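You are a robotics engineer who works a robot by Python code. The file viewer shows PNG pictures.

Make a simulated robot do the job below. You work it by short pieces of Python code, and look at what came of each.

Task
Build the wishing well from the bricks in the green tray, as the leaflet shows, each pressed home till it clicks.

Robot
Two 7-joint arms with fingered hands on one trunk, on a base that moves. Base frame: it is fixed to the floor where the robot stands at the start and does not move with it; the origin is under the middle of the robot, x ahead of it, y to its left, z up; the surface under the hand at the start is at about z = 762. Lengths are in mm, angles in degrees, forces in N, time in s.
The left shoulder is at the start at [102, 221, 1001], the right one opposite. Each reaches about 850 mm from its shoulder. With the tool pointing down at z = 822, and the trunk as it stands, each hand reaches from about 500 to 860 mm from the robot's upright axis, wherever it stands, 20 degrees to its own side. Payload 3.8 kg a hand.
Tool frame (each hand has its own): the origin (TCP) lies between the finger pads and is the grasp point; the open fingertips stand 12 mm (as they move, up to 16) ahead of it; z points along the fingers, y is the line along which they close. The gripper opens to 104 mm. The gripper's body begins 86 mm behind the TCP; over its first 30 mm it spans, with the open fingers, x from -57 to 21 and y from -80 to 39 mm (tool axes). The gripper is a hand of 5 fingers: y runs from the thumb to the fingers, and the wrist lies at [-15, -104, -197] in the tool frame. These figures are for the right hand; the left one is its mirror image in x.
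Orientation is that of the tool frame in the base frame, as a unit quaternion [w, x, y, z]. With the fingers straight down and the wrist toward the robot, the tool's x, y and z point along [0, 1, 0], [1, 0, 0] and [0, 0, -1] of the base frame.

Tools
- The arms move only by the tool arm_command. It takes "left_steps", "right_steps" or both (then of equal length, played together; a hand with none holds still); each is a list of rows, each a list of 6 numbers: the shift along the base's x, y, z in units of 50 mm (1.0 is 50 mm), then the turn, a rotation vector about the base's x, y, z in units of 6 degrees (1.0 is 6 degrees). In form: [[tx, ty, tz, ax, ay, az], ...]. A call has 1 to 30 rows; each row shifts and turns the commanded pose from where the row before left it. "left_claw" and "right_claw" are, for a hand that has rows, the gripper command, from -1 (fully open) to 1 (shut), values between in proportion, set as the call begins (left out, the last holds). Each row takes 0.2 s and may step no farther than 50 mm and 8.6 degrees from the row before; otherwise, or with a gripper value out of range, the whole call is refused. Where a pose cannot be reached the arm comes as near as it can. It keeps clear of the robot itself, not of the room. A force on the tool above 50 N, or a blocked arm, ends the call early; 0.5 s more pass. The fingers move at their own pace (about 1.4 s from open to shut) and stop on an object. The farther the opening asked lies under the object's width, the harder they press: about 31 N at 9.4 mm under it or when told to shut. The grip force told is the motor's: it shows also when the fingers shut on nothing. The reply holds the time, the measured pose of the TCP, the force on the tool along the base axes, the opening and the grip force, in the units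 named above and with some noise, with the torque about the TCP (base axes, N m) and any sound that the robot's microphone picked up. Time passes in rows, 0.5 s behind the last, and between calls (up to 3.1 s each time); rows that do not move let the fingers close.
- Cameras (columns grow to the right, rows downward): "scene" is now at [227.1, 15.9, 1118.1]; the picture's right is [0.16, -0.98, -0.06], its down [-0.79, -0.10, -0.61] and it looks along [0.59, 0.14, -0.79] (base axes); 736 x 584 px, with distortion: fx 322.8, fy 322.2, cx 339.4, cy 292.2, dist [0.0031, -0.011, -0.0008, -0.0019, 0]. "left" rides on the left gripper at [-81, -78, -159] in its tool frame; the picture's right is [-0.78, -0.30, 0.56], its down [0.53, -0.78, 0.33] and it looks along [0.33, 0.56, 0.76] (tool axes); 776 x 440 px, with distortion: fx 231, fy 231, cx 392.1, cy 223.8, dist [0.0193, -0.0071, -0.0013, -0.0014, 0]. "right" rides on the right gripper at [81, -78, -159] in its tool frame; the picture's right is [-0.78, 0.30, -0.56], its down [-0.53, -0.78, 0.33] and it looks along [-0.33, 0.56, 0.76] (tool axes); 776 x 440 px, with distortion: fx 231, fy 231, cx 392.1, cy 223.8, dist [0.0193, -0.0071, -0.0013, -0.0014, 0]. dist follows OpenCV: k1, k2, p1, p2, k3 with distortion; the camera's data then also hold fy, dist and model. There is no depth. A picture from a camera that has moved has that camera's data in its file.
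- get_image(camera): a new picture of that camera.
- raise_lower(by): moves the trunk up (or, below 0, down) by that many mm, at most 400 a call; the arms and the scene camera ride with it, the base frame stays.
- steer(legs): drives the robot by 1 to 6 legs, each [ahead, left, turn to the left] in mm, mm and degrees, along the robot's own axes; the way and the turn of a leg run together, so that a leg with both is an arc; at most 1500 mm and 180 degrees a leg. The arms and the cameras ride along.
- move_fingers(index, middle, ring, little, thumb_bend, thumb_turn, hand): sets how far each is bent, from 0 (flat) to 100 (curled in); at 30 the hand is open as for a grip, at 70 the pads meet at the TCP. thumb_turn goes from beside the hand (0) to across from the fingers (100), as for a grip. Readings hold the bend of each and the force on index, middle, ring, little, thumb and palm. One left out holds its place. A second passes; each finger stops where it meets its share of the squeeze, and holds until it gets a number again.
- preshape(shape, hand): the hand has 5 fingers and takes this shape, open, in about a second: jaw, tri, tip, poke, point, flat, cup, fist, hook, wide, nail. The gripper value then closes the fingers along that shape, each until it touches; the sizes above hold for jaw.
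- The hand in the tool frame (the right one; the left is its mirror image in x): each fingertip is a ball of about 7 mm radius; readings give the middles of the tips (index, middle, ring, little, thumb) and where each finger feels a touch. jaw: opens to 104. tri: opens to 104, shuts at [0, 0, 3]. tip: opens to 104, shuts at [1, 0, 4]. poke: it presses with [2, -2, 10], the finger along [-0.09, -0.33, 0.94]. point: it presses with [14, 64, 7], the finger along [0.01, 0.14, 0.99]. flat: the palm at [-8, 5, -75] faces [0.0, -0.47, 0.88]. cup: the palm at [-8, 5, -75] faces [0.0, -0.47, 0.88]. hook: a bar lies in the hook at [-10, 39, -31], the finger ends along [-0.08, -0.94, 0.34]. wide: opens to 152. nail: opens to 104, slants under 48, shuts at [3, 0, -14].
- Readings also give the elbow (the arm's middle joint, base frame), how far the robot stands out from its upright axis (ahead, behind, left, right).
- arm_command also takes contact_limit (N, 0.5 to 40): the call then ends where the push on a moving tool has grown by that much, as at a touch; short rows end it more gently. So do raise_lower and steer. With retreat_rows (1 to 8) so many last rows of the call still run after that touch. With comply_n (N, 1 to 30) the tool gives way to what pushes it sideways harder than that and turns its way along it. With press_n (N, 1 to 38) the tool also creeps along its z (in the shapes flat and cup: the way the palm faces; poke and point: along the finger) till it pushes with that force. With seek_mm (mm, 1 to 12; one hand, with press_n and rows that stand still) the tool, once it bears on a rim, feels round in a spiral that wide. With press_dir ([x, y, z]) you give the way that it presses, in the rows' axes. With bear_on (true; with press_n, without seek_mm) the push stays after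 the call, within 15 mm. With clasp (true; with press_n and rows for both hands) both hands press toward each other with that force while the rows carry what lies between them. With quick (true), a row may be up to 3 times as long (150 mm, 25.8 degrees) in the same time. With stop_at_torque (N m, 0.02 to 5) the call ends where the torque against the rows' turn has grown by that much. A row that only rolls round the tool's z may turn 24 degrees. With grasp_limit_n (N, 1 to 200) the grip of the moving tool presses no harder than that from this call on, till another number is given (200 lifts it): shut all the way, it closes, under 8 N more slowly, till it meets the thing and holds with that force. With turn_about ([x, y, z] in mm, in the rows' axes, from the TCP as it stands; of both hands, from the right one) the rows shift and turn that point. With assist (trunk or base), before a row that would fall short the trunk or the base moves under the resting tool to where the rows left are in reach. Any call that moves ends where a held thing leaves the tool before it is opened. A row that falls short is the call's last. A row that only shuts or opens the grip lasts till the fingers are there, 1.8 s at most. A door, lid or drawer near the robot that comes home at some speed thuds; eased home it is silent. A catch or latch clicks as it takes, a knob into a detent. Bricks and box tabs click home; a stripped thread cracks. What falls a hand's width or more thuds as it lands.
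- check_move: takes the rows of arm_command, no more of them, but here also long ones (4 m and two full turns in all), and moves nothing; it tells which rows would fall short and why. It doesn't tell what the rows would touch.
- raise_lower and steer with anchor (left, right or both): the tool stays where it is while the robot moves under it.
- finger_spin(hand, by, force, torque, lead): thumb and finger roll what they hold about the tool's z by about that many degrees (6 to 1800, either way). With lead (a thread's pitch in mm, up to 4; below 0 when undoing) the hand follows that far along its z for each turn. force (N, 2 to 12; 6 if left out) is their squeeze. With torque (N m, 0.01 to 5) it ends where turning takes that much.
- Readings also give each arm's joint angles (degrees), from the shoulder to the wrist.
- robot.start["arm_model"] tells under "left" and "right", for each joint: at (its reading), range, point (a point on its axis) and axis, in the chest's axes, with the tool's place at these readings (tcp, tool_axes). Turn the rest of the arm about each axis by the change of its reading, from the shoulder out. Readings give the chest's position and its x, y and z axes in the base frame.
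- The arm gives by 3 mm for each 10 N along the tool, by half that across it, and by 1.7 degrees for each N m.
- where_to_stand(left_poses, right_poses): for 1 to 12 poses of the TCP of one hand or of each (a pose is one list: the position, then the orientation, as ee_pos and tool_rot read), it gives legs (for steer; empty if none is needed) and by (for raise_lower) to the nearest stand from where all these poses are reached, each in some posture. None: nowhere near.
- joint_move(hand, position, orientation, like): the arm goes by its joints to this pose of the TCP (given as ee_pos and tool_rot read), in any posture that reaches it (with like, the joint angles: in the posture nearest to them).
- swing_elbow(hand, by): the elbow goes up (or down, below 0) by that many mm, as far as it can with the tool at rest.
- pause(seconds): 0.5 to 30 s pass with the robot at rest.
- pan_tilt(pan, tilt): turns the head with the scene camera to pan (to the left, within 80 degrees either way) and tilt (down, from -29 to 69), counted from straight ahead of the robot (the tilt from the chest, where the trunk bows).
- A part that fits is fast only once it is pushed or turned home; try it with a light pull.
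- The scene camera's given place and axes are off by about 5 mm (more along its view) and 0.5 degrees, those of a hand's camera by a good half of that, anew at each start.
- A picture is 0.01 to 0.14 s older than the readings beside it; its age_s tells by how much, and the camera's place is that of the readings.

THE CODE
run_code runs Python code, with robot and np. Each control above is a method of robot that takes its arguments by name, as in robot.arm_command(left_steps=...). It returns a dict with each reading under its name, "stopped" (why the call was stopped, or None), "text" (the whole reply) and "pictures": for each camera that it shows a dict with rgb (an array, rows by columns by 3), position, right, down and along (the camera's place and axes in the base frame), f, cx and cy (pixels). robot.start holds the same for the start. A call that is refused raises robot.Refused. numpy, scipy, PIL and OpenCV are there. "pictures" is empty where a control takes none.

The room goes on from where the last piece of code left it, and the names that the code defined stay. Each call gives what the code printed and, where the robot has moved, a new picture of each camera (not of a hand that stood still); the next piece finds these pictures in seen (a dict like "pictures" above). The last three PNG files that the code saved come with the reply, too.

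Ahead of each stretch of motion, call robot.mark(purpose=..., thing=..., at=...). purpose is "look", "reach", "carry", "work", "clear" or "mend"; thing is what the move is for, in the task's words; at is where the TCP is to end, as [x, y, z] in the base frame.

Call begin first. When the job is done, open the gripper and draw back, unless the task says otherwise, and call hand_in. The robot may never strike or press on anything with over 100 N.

Request:
begin()

```text
The code runs in /workdir/runs/start0.
time_s: 0.0
left_ee_pos: [469.8, 306.6, 1084.1]
left_tool_rot: [0.0, 0.707, 0.707, 0.0]
left_ft_force: [-0.2, -0.2, 0.0]
left_wrist_torque: [0.02, 0.03, -0.01]
left_opening: 103.7
left_grip_force: 0.1
left_shape: jaw
left_bend: [30.0, 30.0, 30.0, 30.0, 30.0, 97.0]
left_finger forces: [0.1, 0.0, 0.1, 0.0, 0.0, 0.0]
left_fingertips: [[-5.9, 57.9, 2.5], [11.3, 59.5, 3.0], [28.2, 60.3, -0.1], [43.1, 56.9, -19.9], [-0.6, -59.0, 2.0]]
left_joint angles: [106.1, 64.6, -31.8, 111.8, 82.0, -115.2, 37.1]
left_elbow: [243.1, 478.2, 1022.0]
right_ee_pos: [513.2, -64.6, 1042.4]
right_tool_rot: [0.001, 0.707, 0.707, 0.0]
right_ft_force: [0.7, -0.8, -0.4]
right_wrist_torque: [0.01, 0.01, -0.01]
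right_opening: 103.4
right_grip_force: 0.0
right_shape: jaw
right_bend: [30.0, 30.0, 30.0, 30.0, 30.0, 97.0]
right_finger forces: [0.0, 0.1, 0.0, 0.0, 0.0, 0.1]
right_fingertips: [[6.0, 58.2, 2.5], [-10.9, 59.6, 3.7], [-27.9, 59.1, -0.1], [-42.9, 56.9, -18.8], [-0.2, -59.3, 2.2]]
right_joint angles: [117.7, 30.8, -57.5, 108.0, -109.1, 112.4, -113.6]
right_elbow: [357.8, -347.7, 1057.8]
trunk travel left (down, up): [-100.0, 356.0]
robot x, y, heading: [-0.9, 5.4, 0.1]
stands out: [589.0, 317.0, 556.0, 422.0]
chest position: [63.2, -0.2, 1014.2]
chest axes: [[0.9459, 0.0, -0.3246], [0.0, 1.0, -0.0001], [0.3246, 0.0001, 0.9459]]
head pan, tilt: [10.0, 34.0]
at 0 s; pictures: scene, right, left
```

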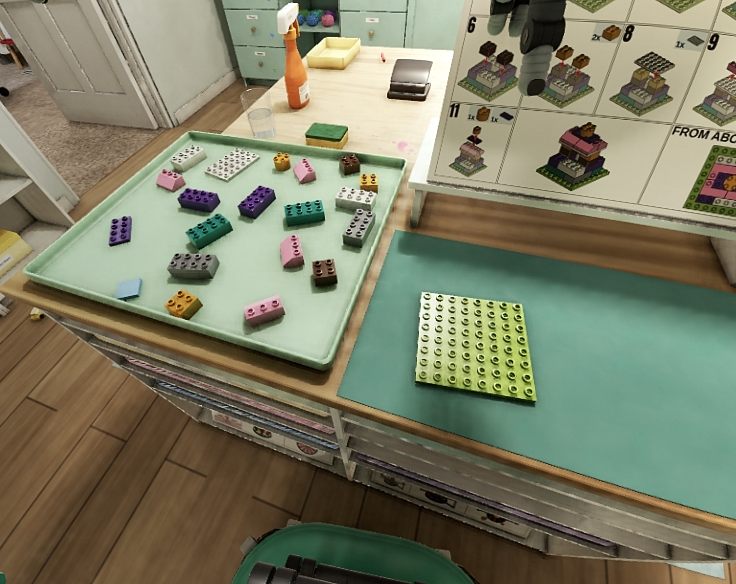

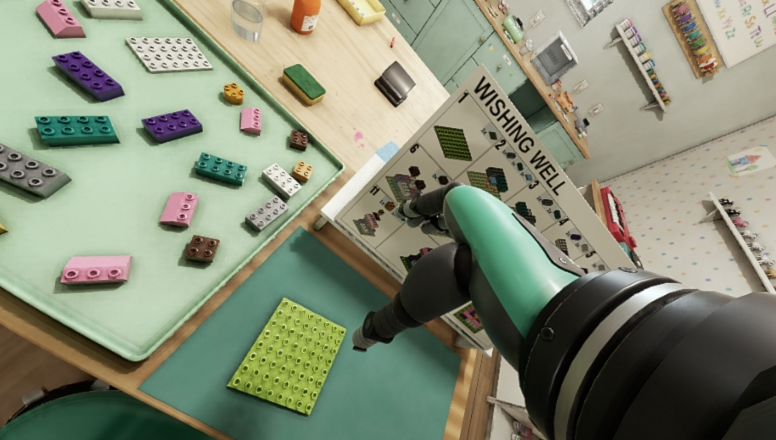

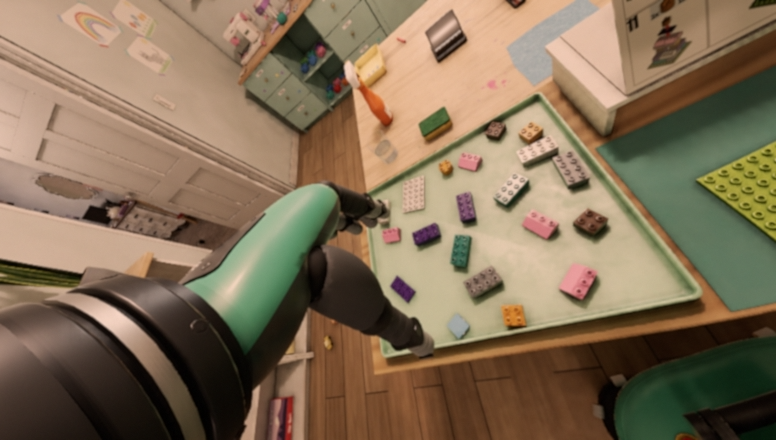

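```python
import numpy as np, cv2, os
from PIL import Image
print(os.getcwd())
print(robot.start.keys())
P=robot.start['pictures']
for k,v in P.items():
    print(k,{a:(b if a!='rgb' else b.shape) for a,b in v.items()})
    Image.fromarray(v['rgb']).save(f'start_{k}.png')
print(robot.start['arm_model'])
im=P['scene']['rgb']
Image.fromarray(im[0:240,420:736]).resize((316*4,240*4),Image.LANCZOS).save('a.png')
Image.fromarray(im[110:380,10:420]).resize((410*3,270*3),Image.LANCZOS).save('b.png')
```

```text
/workdir/runs/start0
dict_keys(['stopped', 'text', 'time_s', 'left_ee_pos', 'left_tool_rot', 'left_ft_force', 'left_wrist_torque', 'left_opening', 'left_grip_force', 'left_shape', 'left_bend', 'left_finger forces', 'left_fingertips', 'left_joint angles', 'left_elbow', 'right_ee_pos', 'right_tool_rot', 'right_ft_force', 'right_wrist_torque', 'right_opening', 'right_grip_force', 'right_shape', 'right_bend', 'right_finger forces', 'right_fingertips', 'right_joint angles', 'right_elbow', 'trunk travel left (down, up)', 'robot x, y, heading', 'stands out', 'chest position', 'chest axes', 'head pan, tilt', 'pictures', 'arm_model'])
scene {'position': array([ 227.1,   15.9, 1118.1]), 'right': array([ 0.1635, -0.985 , -0.056 ]), 'down': array([-0.79  , -0.0967, -0.6055]), 'along': array([ 0.591 ,  0.1432, -0.7939]), 'f': 322.8, 'cx': 339.4, 'cy': 292.2, 'fy': 322.2, 'dist': array([ 0.0031, -0.011 , -0.0008, -0.0019,  0.    ]), 'model': 'radial', 'age_s': 0.03, 'rgb': (584, 736, 3)}
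right {'position': array([ 434.9,   16.9, 1200.2]), 'right': array([ 0.2957, -0.7763,  0.5568]), 'down': array([-0.7771, -0.5344, -0.3324]), 'along': array([ 0.5556, -0.3343, -0.7612]), 'f': 231.0, 'cx': 392.1, 'cy': 223.8, 'fy': 231.0, 'dist': array([ 0.0193, -0.0071, -0.0013, -0.0014,  0.    ]), 'model': 'radial', 'age_s': 0.024, 'rgb': (440, 776, 3)}
left {'position': array([ 392.7,  224.6, 1243.9]), 'right': array([-0.2952, -0.7753, -0.5583]), 'down': array([-0.7778,  0.5344, -0.3308]), 'along': array([ 0.5548,  0.3366, -0.7608]), 'f': 231.0, 'cx': 392.1, 'cy': 223.8, 'fy': 231.0, 'dist': array([ 0.0193, -0.0071, -0.0013, -0.0014,  0.    ]), 'model': 'radial', 'age_s': 0.032, 'rgb': (440, 776, 3)}
{'left': {'at': [106.09, 64.56, -31.82, 111.83, 81.98, -115.17, 37.12], 'range': [[-66.0, 170.0], [-23.0, 147.0], [-147.0, 147.0], [2.0, 144.0], [-164.0, 164.0], [-115.0, 115.0], [-172.0, 172.0]], 'point': [[39.6, 152.0, 0.2], [39.6, 221.0, 0.2], [75.7, 300.1, 10.6], [166.6, 478.0, 63.1], [185.9, 443.0, 164.5], [197.5, 321.2, 351.0], [243.1, 321.2, 320.2]], 'axis': [[0.0, -1.0, -0.0001], [-0.2776, -0.0001, 0.9607], [-0.4126, -0.9031, -0.1193], [0.8835, -0.3649, -0.2936], [-0.0523, 0.5461, -0.8361], [-0.3377, -0.7976, -0.4999], [-0.8284, -0.0004, 0.5602]], 'slides': [False, False, False, False, False, False, False], 'tcp': [360.3, 306.3, 198.3], 'tool_axes': [[-0.0006, 1.0, -0.0001], [0.9459, 0.0006, 0.3244], [0.3244, 0.0001, -0.9459]]}, 'right': {'at': [117.69, 30.81, -57.5, 108.01, -109.15, 112.42, -113.57], 'range': [[-66.0, 170.0], [-23.0, 147.0], [-147.0, 147.0], [2.0, 144.0], [-164.0, 164.0], [-115.0, 115.0], [-172.0, 172.0]], 'point': [[39.6, -152.2, 0.2], [39.6, -221.2, 0.1], [106.2, -266.0, 35.1], [265.6, -349.3, 136.8], [276.7, -268.2, 208.8], [252.4, -79.2, 324.7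], [298.0, -79.2, 293.9]], 'axis': [[0.0, -1.0, -0.0001], [0.465, 0.0001, -0.8853], [0.7604, -0.5122, 0.3993], [-0.6358, -0.4615, 0.6187], [-0.109, 0.8472, 0.5199], [-0.5134, 0.3999, -0.7593], [0.8284, 0.0001, -0.5601]], 'slides': [False, False, False, False, False, False, False], 'tcp': [415.2, -64.2, 172.0], 'tool_axes': [[-0.0001, 1.0, 0.0001], [0.9459, 0.0, 0.3245], [0.3245, 0.0001, -0.9459]]}}
at 0 s; pictures: start_left.png, a.png, b.png
```

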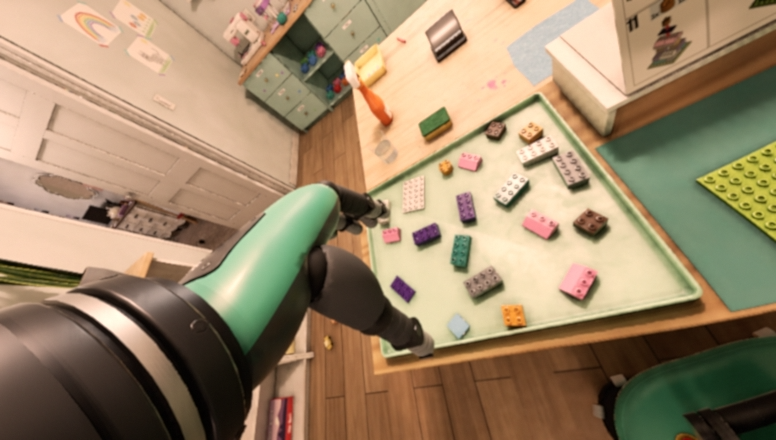

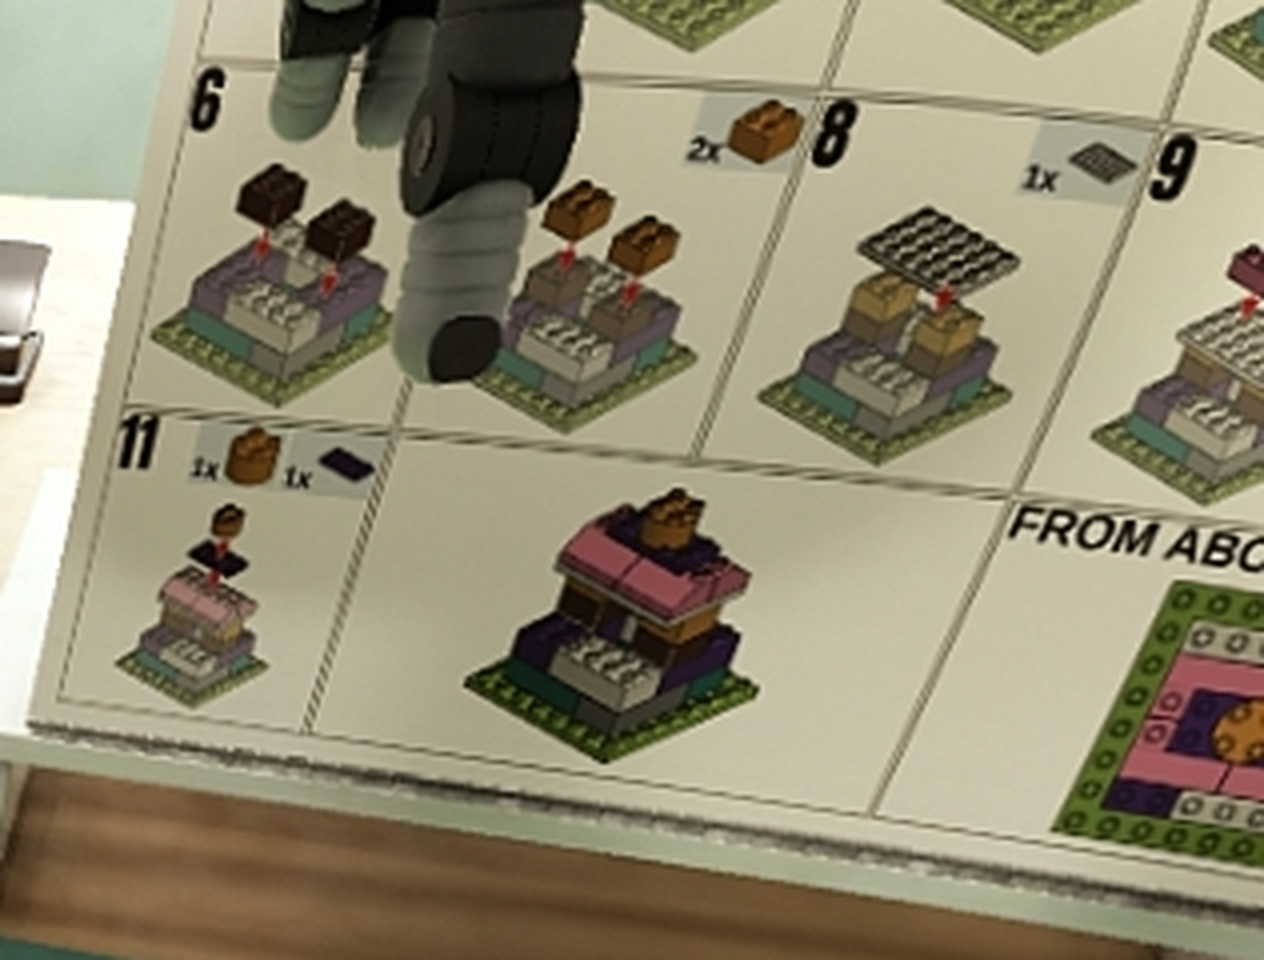

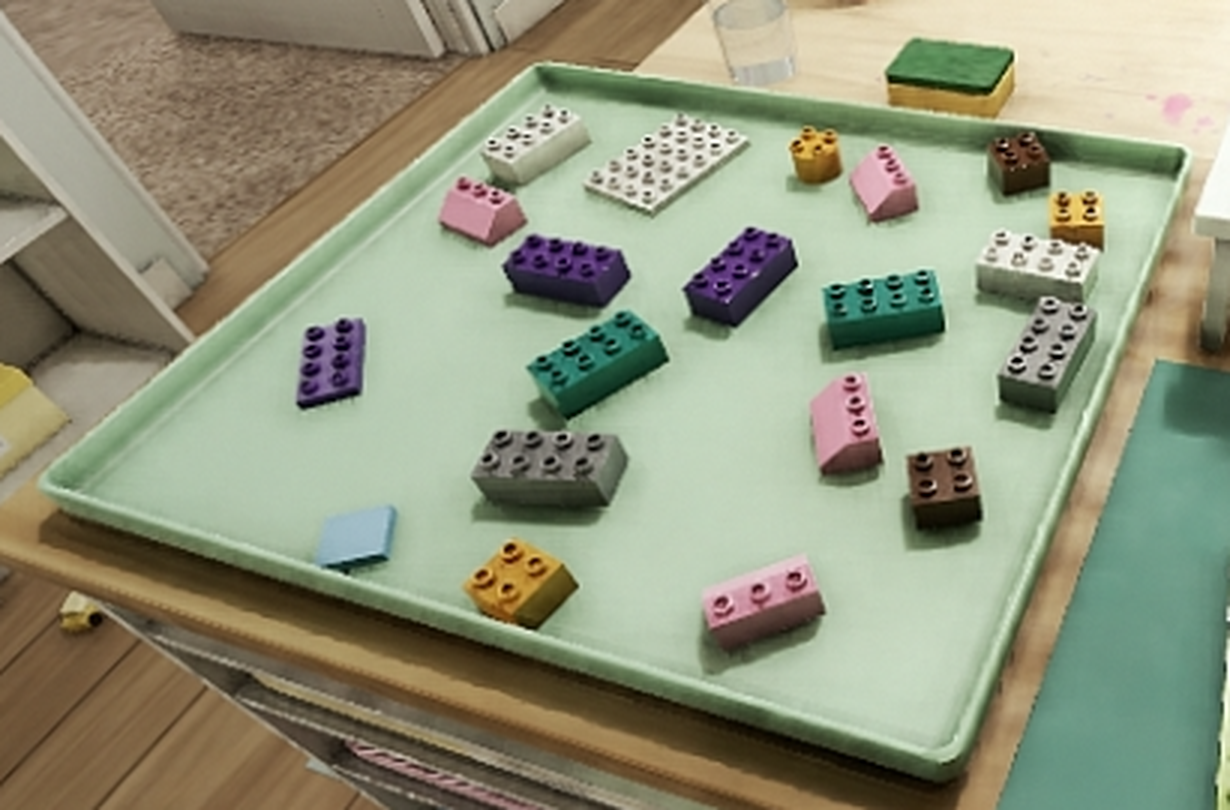

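```python
robot.mark(purpose="look", thing="leaflet", at=[513,-65,1042])
r=robot.pan_tilt(pan=-18, tilt=5)
print(r['text'])
p=robot.get_image(camera='scene')
print(p.keys())
```

```text
time_s: 1.3
left_ee_pos: [469.7, 306.6, 1084.1]
left_tool_rot: [0.0, 0.707, 0.707, 0.0]
left_ft_force: [0.2, 0.7, 0.0]
left_wrist_torque: [-0.04, -0.02, 0.03]
left_opening: 103.7
left_grip_force: 0.1
left_shape: jaw
left_bend: [30.0, 30.0, 30.0, 30.0, 30.0, 97.0]
left_finger forces: [0.0, 0.0, 0.0, 0.1, 0.0, 0.1]
left_fingertips: [[-5.9, 57.9, 2.5], [11.3, 59.5, 3.0], [28.2, 60.3, -0.1], [43.1, 56.9, -19.9], [-0.6, -59.0, 2.0]]
left_joint angles: [106.1, 64.6, -31.8, 111.8, 82.0, -115.2, 37.1]
left_elbow: [243.1, 478.2, 1022.0]
right_ee_pos: [513.2, -64.6, 1042.5]
right_tool_rot: [0.001, 0.707, 0.707, 0.0]
right_ft_force: [-0.2, -0.9, 0.8]
right_wrist_torque: [0.02, -0.01, 0.0]
right_opening: 103.4
right_grip_force: 0.1
right_shape: jaw
right_bend: [30.0, 30.0, 30.0, 30.0, 30.0, 97.0]
right_finger forces: [0.0, 0.0, 0.0, 0.0, 0.0, 0.0]
right_fingertips: [[6.0, 58.2, 2.5], [-10.9, 59.6, 3.7], [-27.9, 59.1, -0.1], [-42.9, 56.9, -18.8], [-0.2, -59.3, 2.2]]
right_joint angles: [117.7, 30.8, -57.5, 108.0, -109.1, 112.4, -113.6]
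right_elbow: [357.8, -347.7, 1057.8]
trunk travel left (down, up): [-100.0, 356.0]
robot x, y, heading: [-0.9, 5.4, 0.1]
stands out: [589.0, 317.0, 556.0, 422.0]
chest position: [63.2, -0.2, 1014.2]
chest axes: [[0.9459, 0.0, -0.3246], [0.0, 1.0, -0.0001], [0.3246, 0.0001, 0.9459]]
head pan, tilt: [-18.0, 5.0]
dict_keys(['stopped', 'text', 'taken', 'pictures'])
at 1 s; pictures: scene
```

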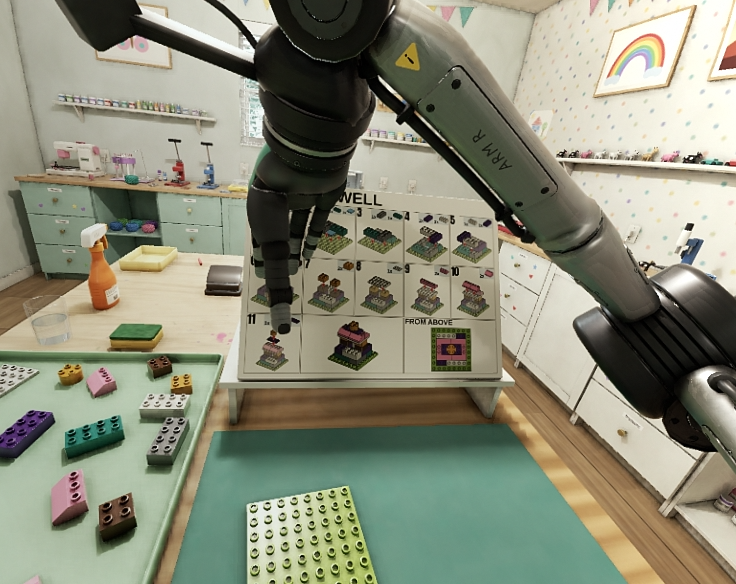

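```python
def crop(im,x0,y0,x1,y1,s,name,interp=Image.LANCZOS):
    Image.fromarray(im[y0:y1,x0:x1]).resize((int((x1-x0)*s),int((y1-y0)*s)),interp).save(name)
S1=seen['scene']
im=S1['rgb']
crop(im,235,185,510,385,5,'a.png')
R0=robot.get_image(camera='right')['pictures']['right']
crop(R0['rgb'],320,55,640,300,4,'b.png')
print({a:b for a,b in S1.items() if a!='rgb'})
```

```text
{'position': array([ 243.3,  -29.4, 1163.6]), 'right': array([-0.292 , -0.9512,  0.1003]), 'down': array([-0.4021,  0.027 , -0.9152]), 'along': array([ 0.8678, -0.3075, -0.3903]), 'f': 322.8, 'cx': 339.4, 'cy': 292.2, 'fy': 322.2, 'dist': array([ 0.0031, -0.011 , -0.0008, -0.0019,  0.    ]), 'model': 'radial', 'age_s': 0.033}
at 1 s; pictures: a.png, b.png
```

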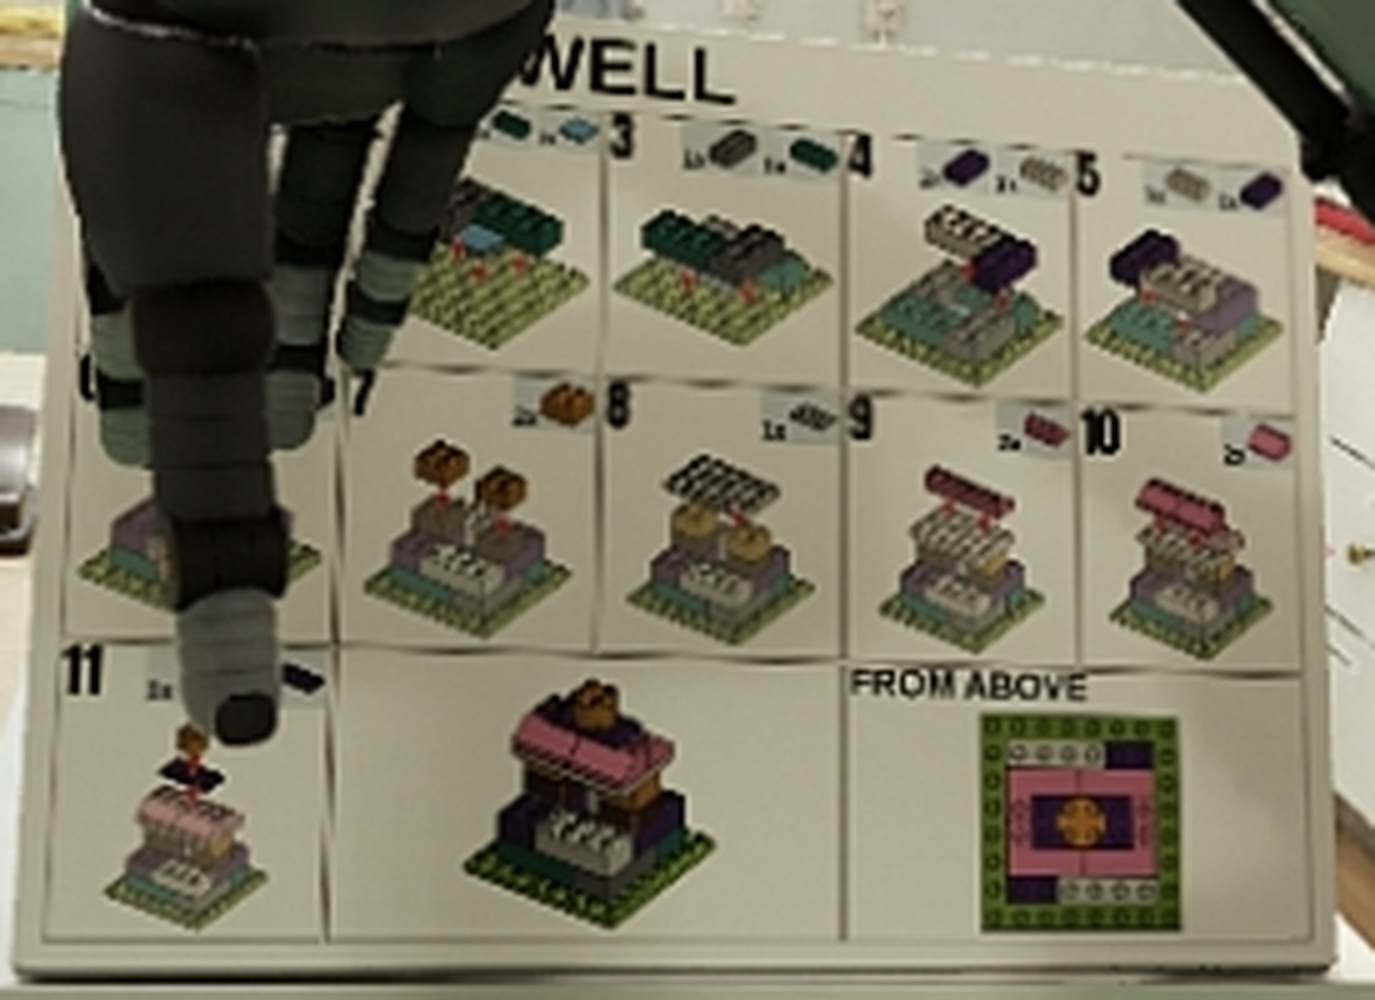

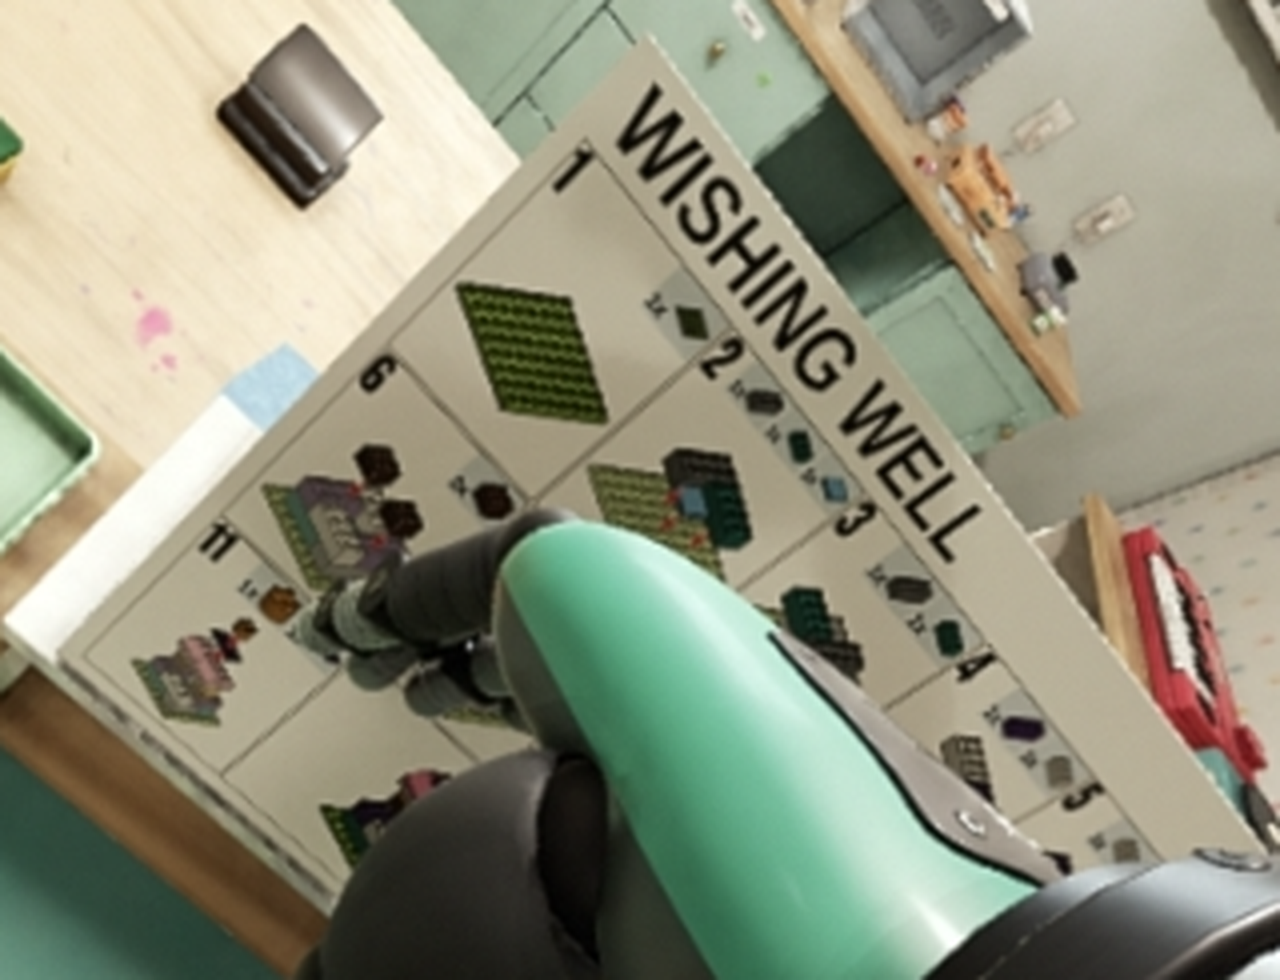

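```python
lib = r'''
import numpy as np, cv2
from PIL import Image
from scipy.spatial.transform import Rotation as Rot
from scipy.optimize import least_squares, minimize
from scipy import ndimage as ndi
np.set_printoptions(precision=2, suppress=True, linewidth=160)
def camR(c):
    M=np.array([c['right'],c['down'],c['along']],float).T
    u,s,vt=np.linalg.svd(M); return u@vt
def Kof(c): return np.array([[c['f'],0,c['cx']],[0,c['fy'],c['cy']],[0,0,1.]])
def proj(c,X):
    X=np.asarray(X,float); sh=X.shape[:-1]
    Y=(X.reshape(-1,3)-c['position'])@camR(c)
    x=Y[:,0]/Y[:,2]; y=Y[:,1]/Y[:,2]
    k1,k2,p1,p2,k3=c['dist']; r2=np.minimum(x*x+y*y,6.0); g=1+k1*r2+k2*r2*r2+k3*r2**3
    xd=x*g+2*p1*x*y+p2*(r2+2*x*x); yd=y*g+p1*(r2+2*y*y)+2*p2*x*y
    return np.stack([c['f']*xd+c['cx'],c['fy']*yd+c['cy']],-1).reshape(sh+(2,))
def rays(c,uv):
    uv=np.asarray(uv,float); sh=uv.shape[:-1]; uv=uv.reshape(-1,2)
    xd=(uv[:,0]-c['cx'])/c['f']; yd=(uv[:,1]-c['cy'])/c['fy']; x=xd.copy(); y=yd.copy()
    k1,k2,p1,p2,k3=c['dist']
    for i in range(12):
        r2=x*x+y*y; g=1+k1*r2+k2*r2*r2+k3*r2**3
        x,y=(xd-2*p1*x*y-p2*(r2+2*x*x))/g,(yd-p1*(r2+2*y*y)-2*p2*x*y)/g
    d=np.stack([x,y,np.ones_like(x)],-1)@camR(c).T
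    return (d/np.linalg.norm(d,axis=1,keepdims=True)).reshape(sh+(3,))
def onz(c,uv,z):
    d=rays(c,uv); t=(z-c['position'][2])/d[...,2]
    return c['position']+d*t[...,None]
def tri(obs):
    A=np.zeros((3,3)); b=np.zeros(3)
    for c,uv in obs:
        d=rays(c,uv); M=np.eye(3)-np.outer(d,d); A+=M; b+=M@c['position']
    X=np.linalg.solve(A,b); return X,[np.round(proj(c,X)-uv,1) for c,uv in obs]
def crop(im,x0,y0,x1,y1,s,name=None,interp=Image.LANCZOS):
    I=Image.fromarray(np.clip(im[y0:y1,x0:x1],0,255).astype(np.uint8)).resize((int((x1-x0)*s),int((y1-y0)*s)),interp)
    if name: I.save(name)
    return np.array(I)
def ortho(c,x0,x1,y0,y1,z,s):
    # picture from above: up=+x, right=-y
    xs=x1-(np.arange(int((x1-x0)*s))+.5)/s; ys=y1-(np.arange(int((y1-y0)*s))+.5)/s
    X=np.stack(list(np.meshgrid(xs,ys,indexing='ij'))+[np.full((len(xs),len(ys)),z)],-1)
    uv=proj(c,X).astype(np.float32)
    return cv2.remap(np.clip(c['rgb'],0,255).astype(np.uint8),uv[...,0],uv[...,1],cv2.INTER_CUBIC)
def q2R(q): return Rot.from_quat([q[1],q[2],q[3],q[0]]).as_matrix()
def R2q(R):
    q=Rot.from_matrix(R).as_quat(); return [float(q[3]),float(q[0]),float(q[1]),float(q[2])]
def Rz(a): return Rot.from_euler('z',a,degrees=True).as_matrix()
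RD=np.array([[0,1,0],[1,0,0],[0,0,-1.]])
def Rdown(yaw): return Rz(yaw)@RD
'''
open('lib.py','w').write(lib); exec(lib)
S0=robot.start['pictures']['scene']; L0=robot.start['pictures']['left']; R00=robot.start['pictures']['right']
for uv in [(421,292),(522,303),(536,401),(415,380)]:
    print(onz(S0,uv,768))
print('tray',onz(S0,[(190,131),(407,158),(328,366),(23,271)],780))
print(tri([(S0,(421,292)),(R00,(284,297)),(L0,(698,181)),(S1,(247,503))]))
print(tri([(S0,(522,303)),(R00,(347,329)),(S1,(349,486))]))
o=ortho(S0,330,930,-250,650,785,1.5); Image.fromarray(o).save('a.png')
o=ortho(L0,330,930,-250,650,785,1.5); Image.fromarray(o).save('b.png')
crop(S0['rgb'],400,280,550,415,7,'c.png');
```

```text
[501.38 -30.06 768.  ]
[ 498.94 -157.52  768.  ]
[ 370.35 -151.01  768.  ]
[376.09 -25.28 768.  ]
tray [[887.45 484.55 780.  ]
 [809.88   1.73 780.  ]
 [373.95  72.48 780.  ]
 [460.11 555.62 780.  ]]
(array([498.49, -33.4 , 775.3 ]), [array([ 3.3, -1.4]), array([-2.6,  0.2]), array([-1., -4.]), array([-2.4,  6.2])])
(array([ 496.57, -159.47,  773.93]), [array([ 3.8, -1. ]), array([-0.6, -0.9]), array([-1.5,  2.4])])
at 1 s; pictures: a.png, b.png, c.png
```

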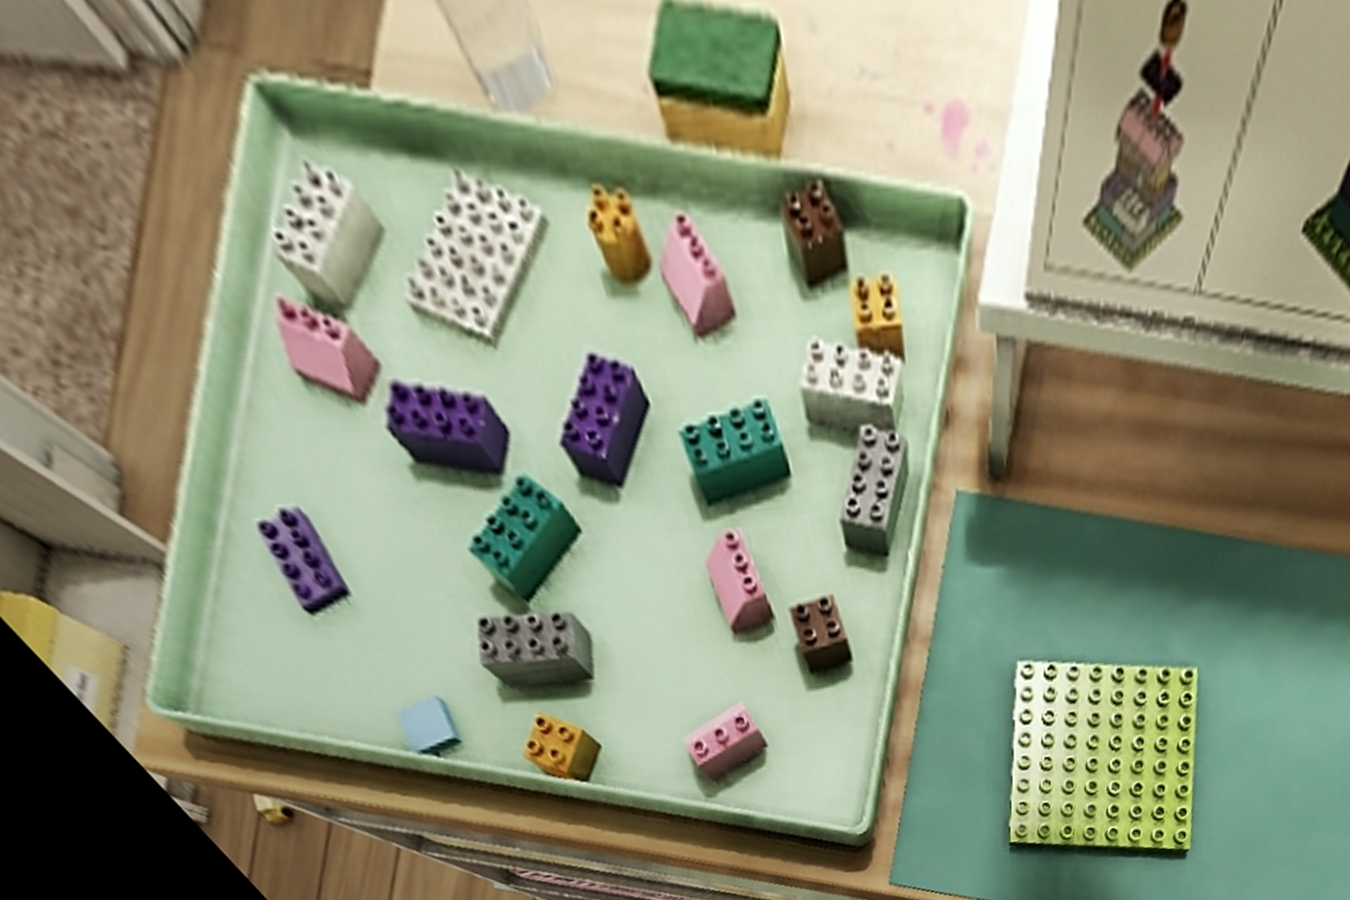

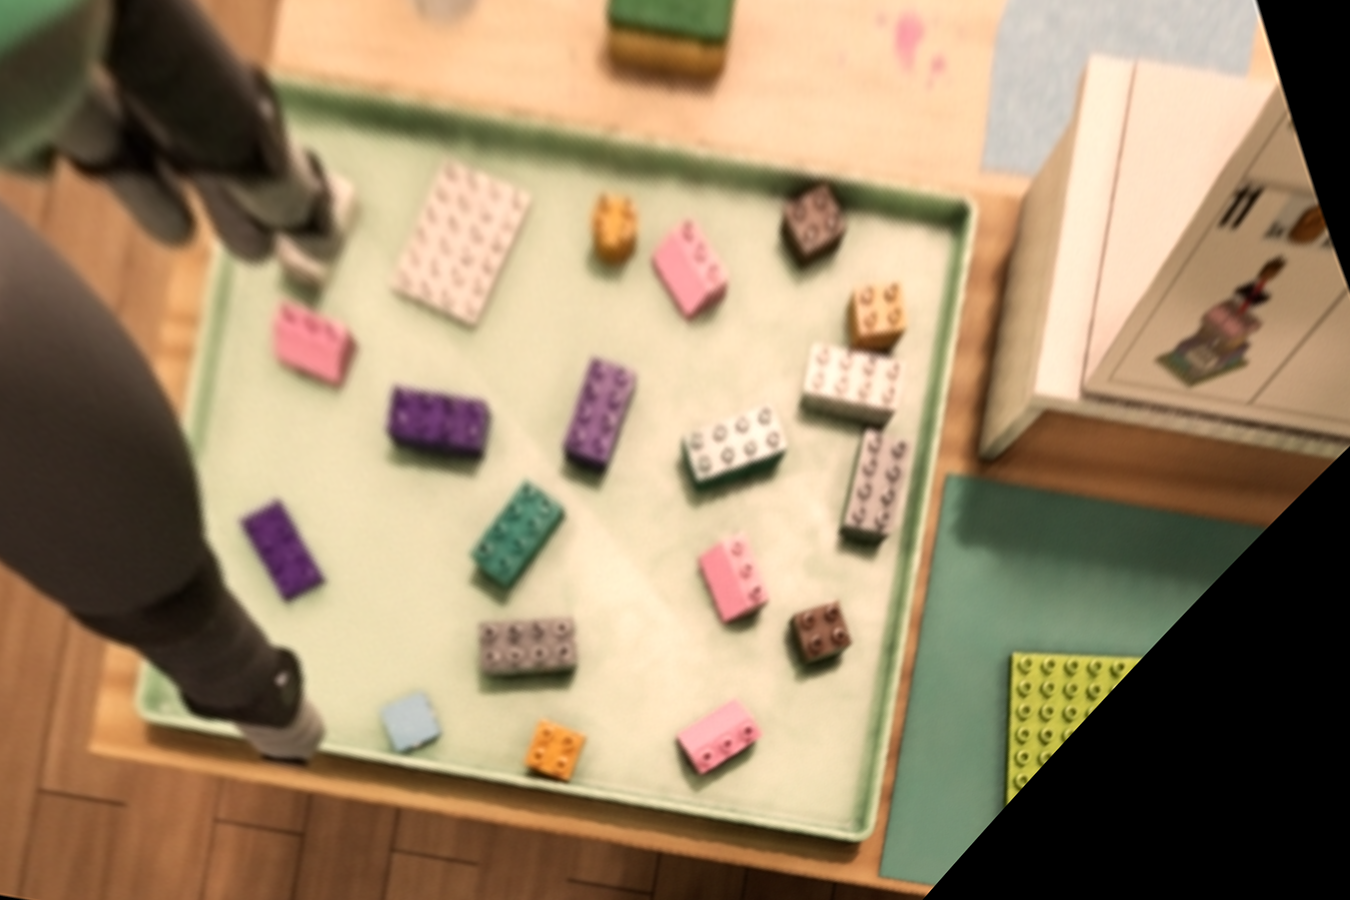

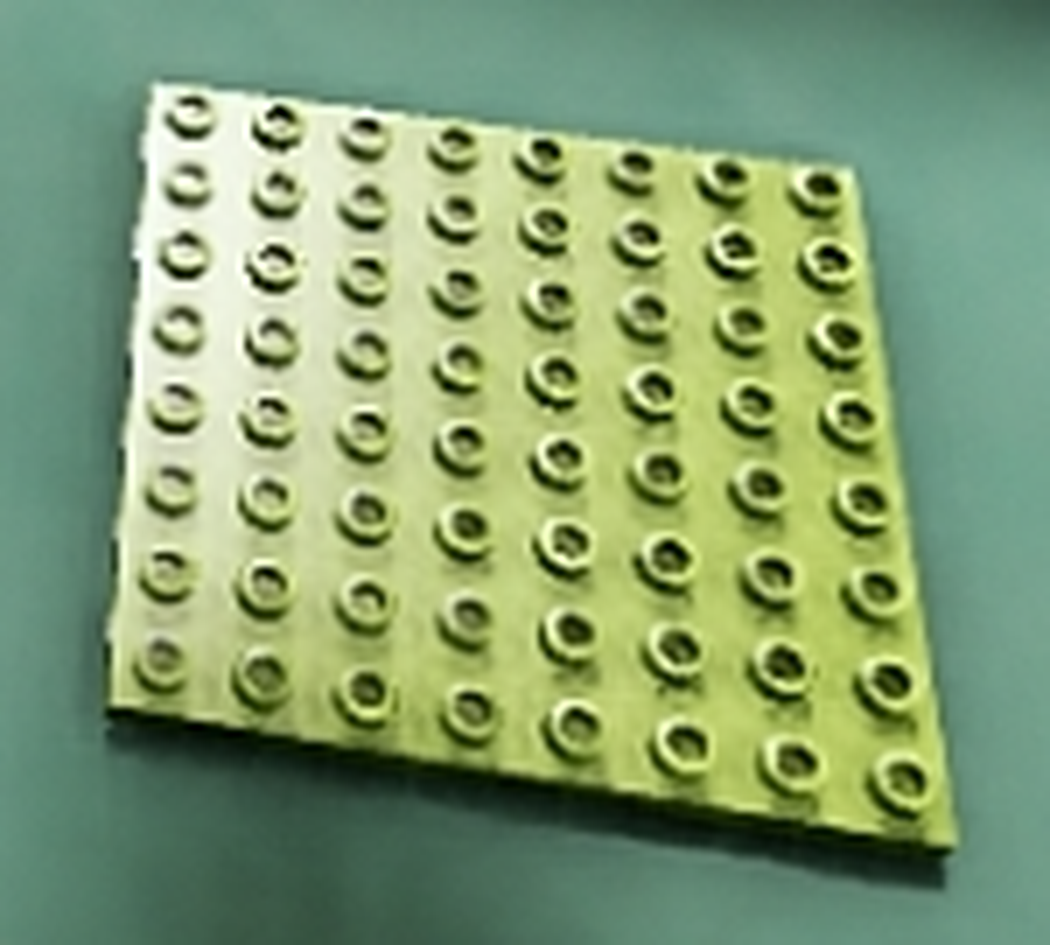

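```python
lib2=r'''
AM=robot.start['arm_model']
def fk(hand,q,full=False):
    m=AM[hand]; R=np.eye(3); t=np.zeros(3); pts=[];axs=[]
    for i in range(7):
        a=np.array(m['axis'][i]); a/=np.linalg.norm(a); p=np.array(m['point'][i])
        pts.append(R@p+t); axs.append(R@a)
        Ri=Rot.from_rotvec(a*np.radians(q[i]-m['at'][i])).as_matrix()
        t=t+R@(p-Ri@p); R=R@Ri
    P=R@np.array(m['tcp'])+t; T=R@np.array(m['tool_axes']).T
    if full: return P,T,np.array(pts),np.array(axs)
    return P,T
def ik(hand,P,T,chest,q0,margin=3):
    cp,cR=chest
    Pc=cR.T@(np.array(P)-cp); Tc=cR.T@T
    rg=np.array(AM[hand]['range']); lo=rg[:,0]+margin; hi=rg[:,1]-margin
    q=np.clip(np.array(q0,float),lo,hi)
    for it in range(80):
        p,t,pts,axs=fk(hand,q,True)
        e=np.r_[(Pc-p)/300,Rot.from_matrix(Tc@t.T).as_rotvec()]
        if np.linalg.norm(e)<1e-3: break
        J=np.vstack([np.cross(axs,p-pts).T/300,axs.T])
        free=np.ones(7,bool)
        for k in range(3):
            Jf=J*free; dq=np.degrees(Jf.T@np.linalg.solve(Jf@Jf.T+1e-3*np.eye(6),e))
            bad=((q<=lo+1e-6)&(dq<0))|((q>=hi-1e-6)&(dq>0))
            if not bad.any(): break
            free&=~bad
        dq*=min(1,15/max(1e-9,abs(dq).max())); q=np.clip(q+dq,lo,hi)
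    return q,np.linalg.norm(e[:3])*300,np.degrees(np.linalg.norm(e[3:]))
def chest_of(r): return np.array(r['chest position']),np.array(r['chest axes']).T
'''
open('lib2.py','w').write(lib2); exec(lib2)
ch=chest_of(robot.start)
p,t=fk('left',robot.start['left_joint angles']); print(ch[0]+ch[1]@p, ch[1]@t)
for yaw in [45,0,-45,-90,-135]:
    q=R2q(Rdown(yaw))
    r=robot.where_to_stand(left_poses=[[437,-91,780]+q,[437,-91,920]+q])
    print(yaw,r['text'])
poses=[[437,-91,780]+R2q(Rdown(0)),[437,-91,920]+R2q(Rdown(0)),[437,-91,780]+R2q(Rdown(-90)),[437,-91,920]+R2q(Rdown(-90)),
 [780,440,775]+R2q(Rdown(0)),[780,100,775]+R2q(Rdown(0)),[430,280,775]+R2q(Rdown(0)),[435,170,775]+R2q(Rdown(0)),[560,460,775]+R2q(Rdown(-45))]
print(robot.where_to_stand(left_poses=poses)['text'])
```

```text
[ 468.21  306.51 1084.91] [[-0.  1. -0.]
 [ 1.  0. -0.]
 [-0. -0. -1.]]
45 legs: []
by: 0.0
0 legs: []
by: 0.0
-45 legs: []
by: 0.0
-90 legs: []
by: 0.0
-135 legs: [[0.0, -75.0, 0.0]]
by: 0.0
legs: [[75.0, 225.0, 0.0], [0.0, 0.0, -60.0]]
by: 200.0
at 1 s; pictures: scene
```

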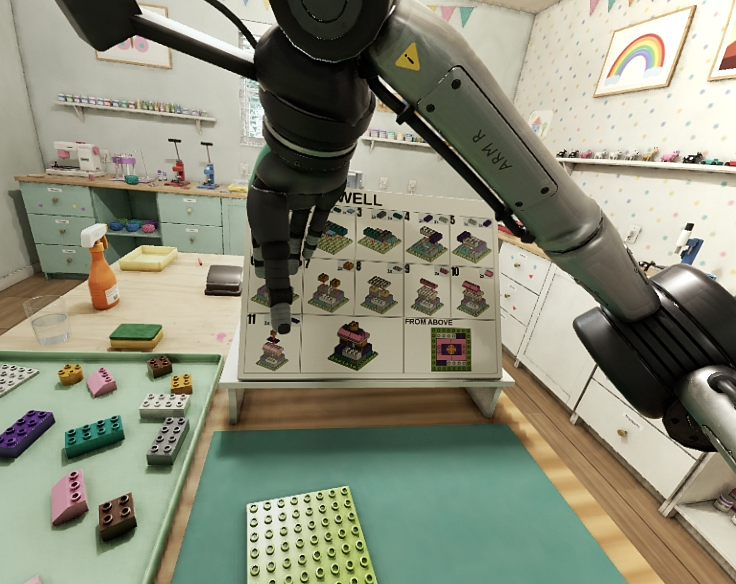

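```python
import time
def snap(cam,n=1):
    L=[robot.get_image(camera=cam)['pictures'][cam] for i in range(n)]
    c=dict(L[-1]); c['rgb']=np.mean([l['rgb'].astype(np.float32) for l in L],0); c['cam']=cam
    c['position']=np.mean([l['position'] for l in L],0)
    c['sd']=float(np.std([l['rgb'].astype(np.float32) for l in L],0).mean())
    return c
t=time.time(); S1a=snap('scene',4); print(time.time()-t,S1a['sd'])
t=time.time(); L0a=snap('left',4); print(time.time()-t,L0a['sd'])
t=time.time(); R0a=snap('right',4); print(time.time()-t,R0a['sd'])
print(robot.get_image(camera='left')['text'])
crop(S1a['rgb'],300,200,500,320,7,'a.png')
crop(R0a['rgb'],0,0,360,420,3,'b.png')
crop(L0a['rgb'],360,90,776,360,3,'c.png');
print(os.cpu_count())
```

```text
3.801934003829956 0.5973419547080994
2.21116042137146 5.017248630523682
2.0784661769866943 4.632374286651611
taken
2
at 1 s; pictures: a.png, b.png, c.png
```

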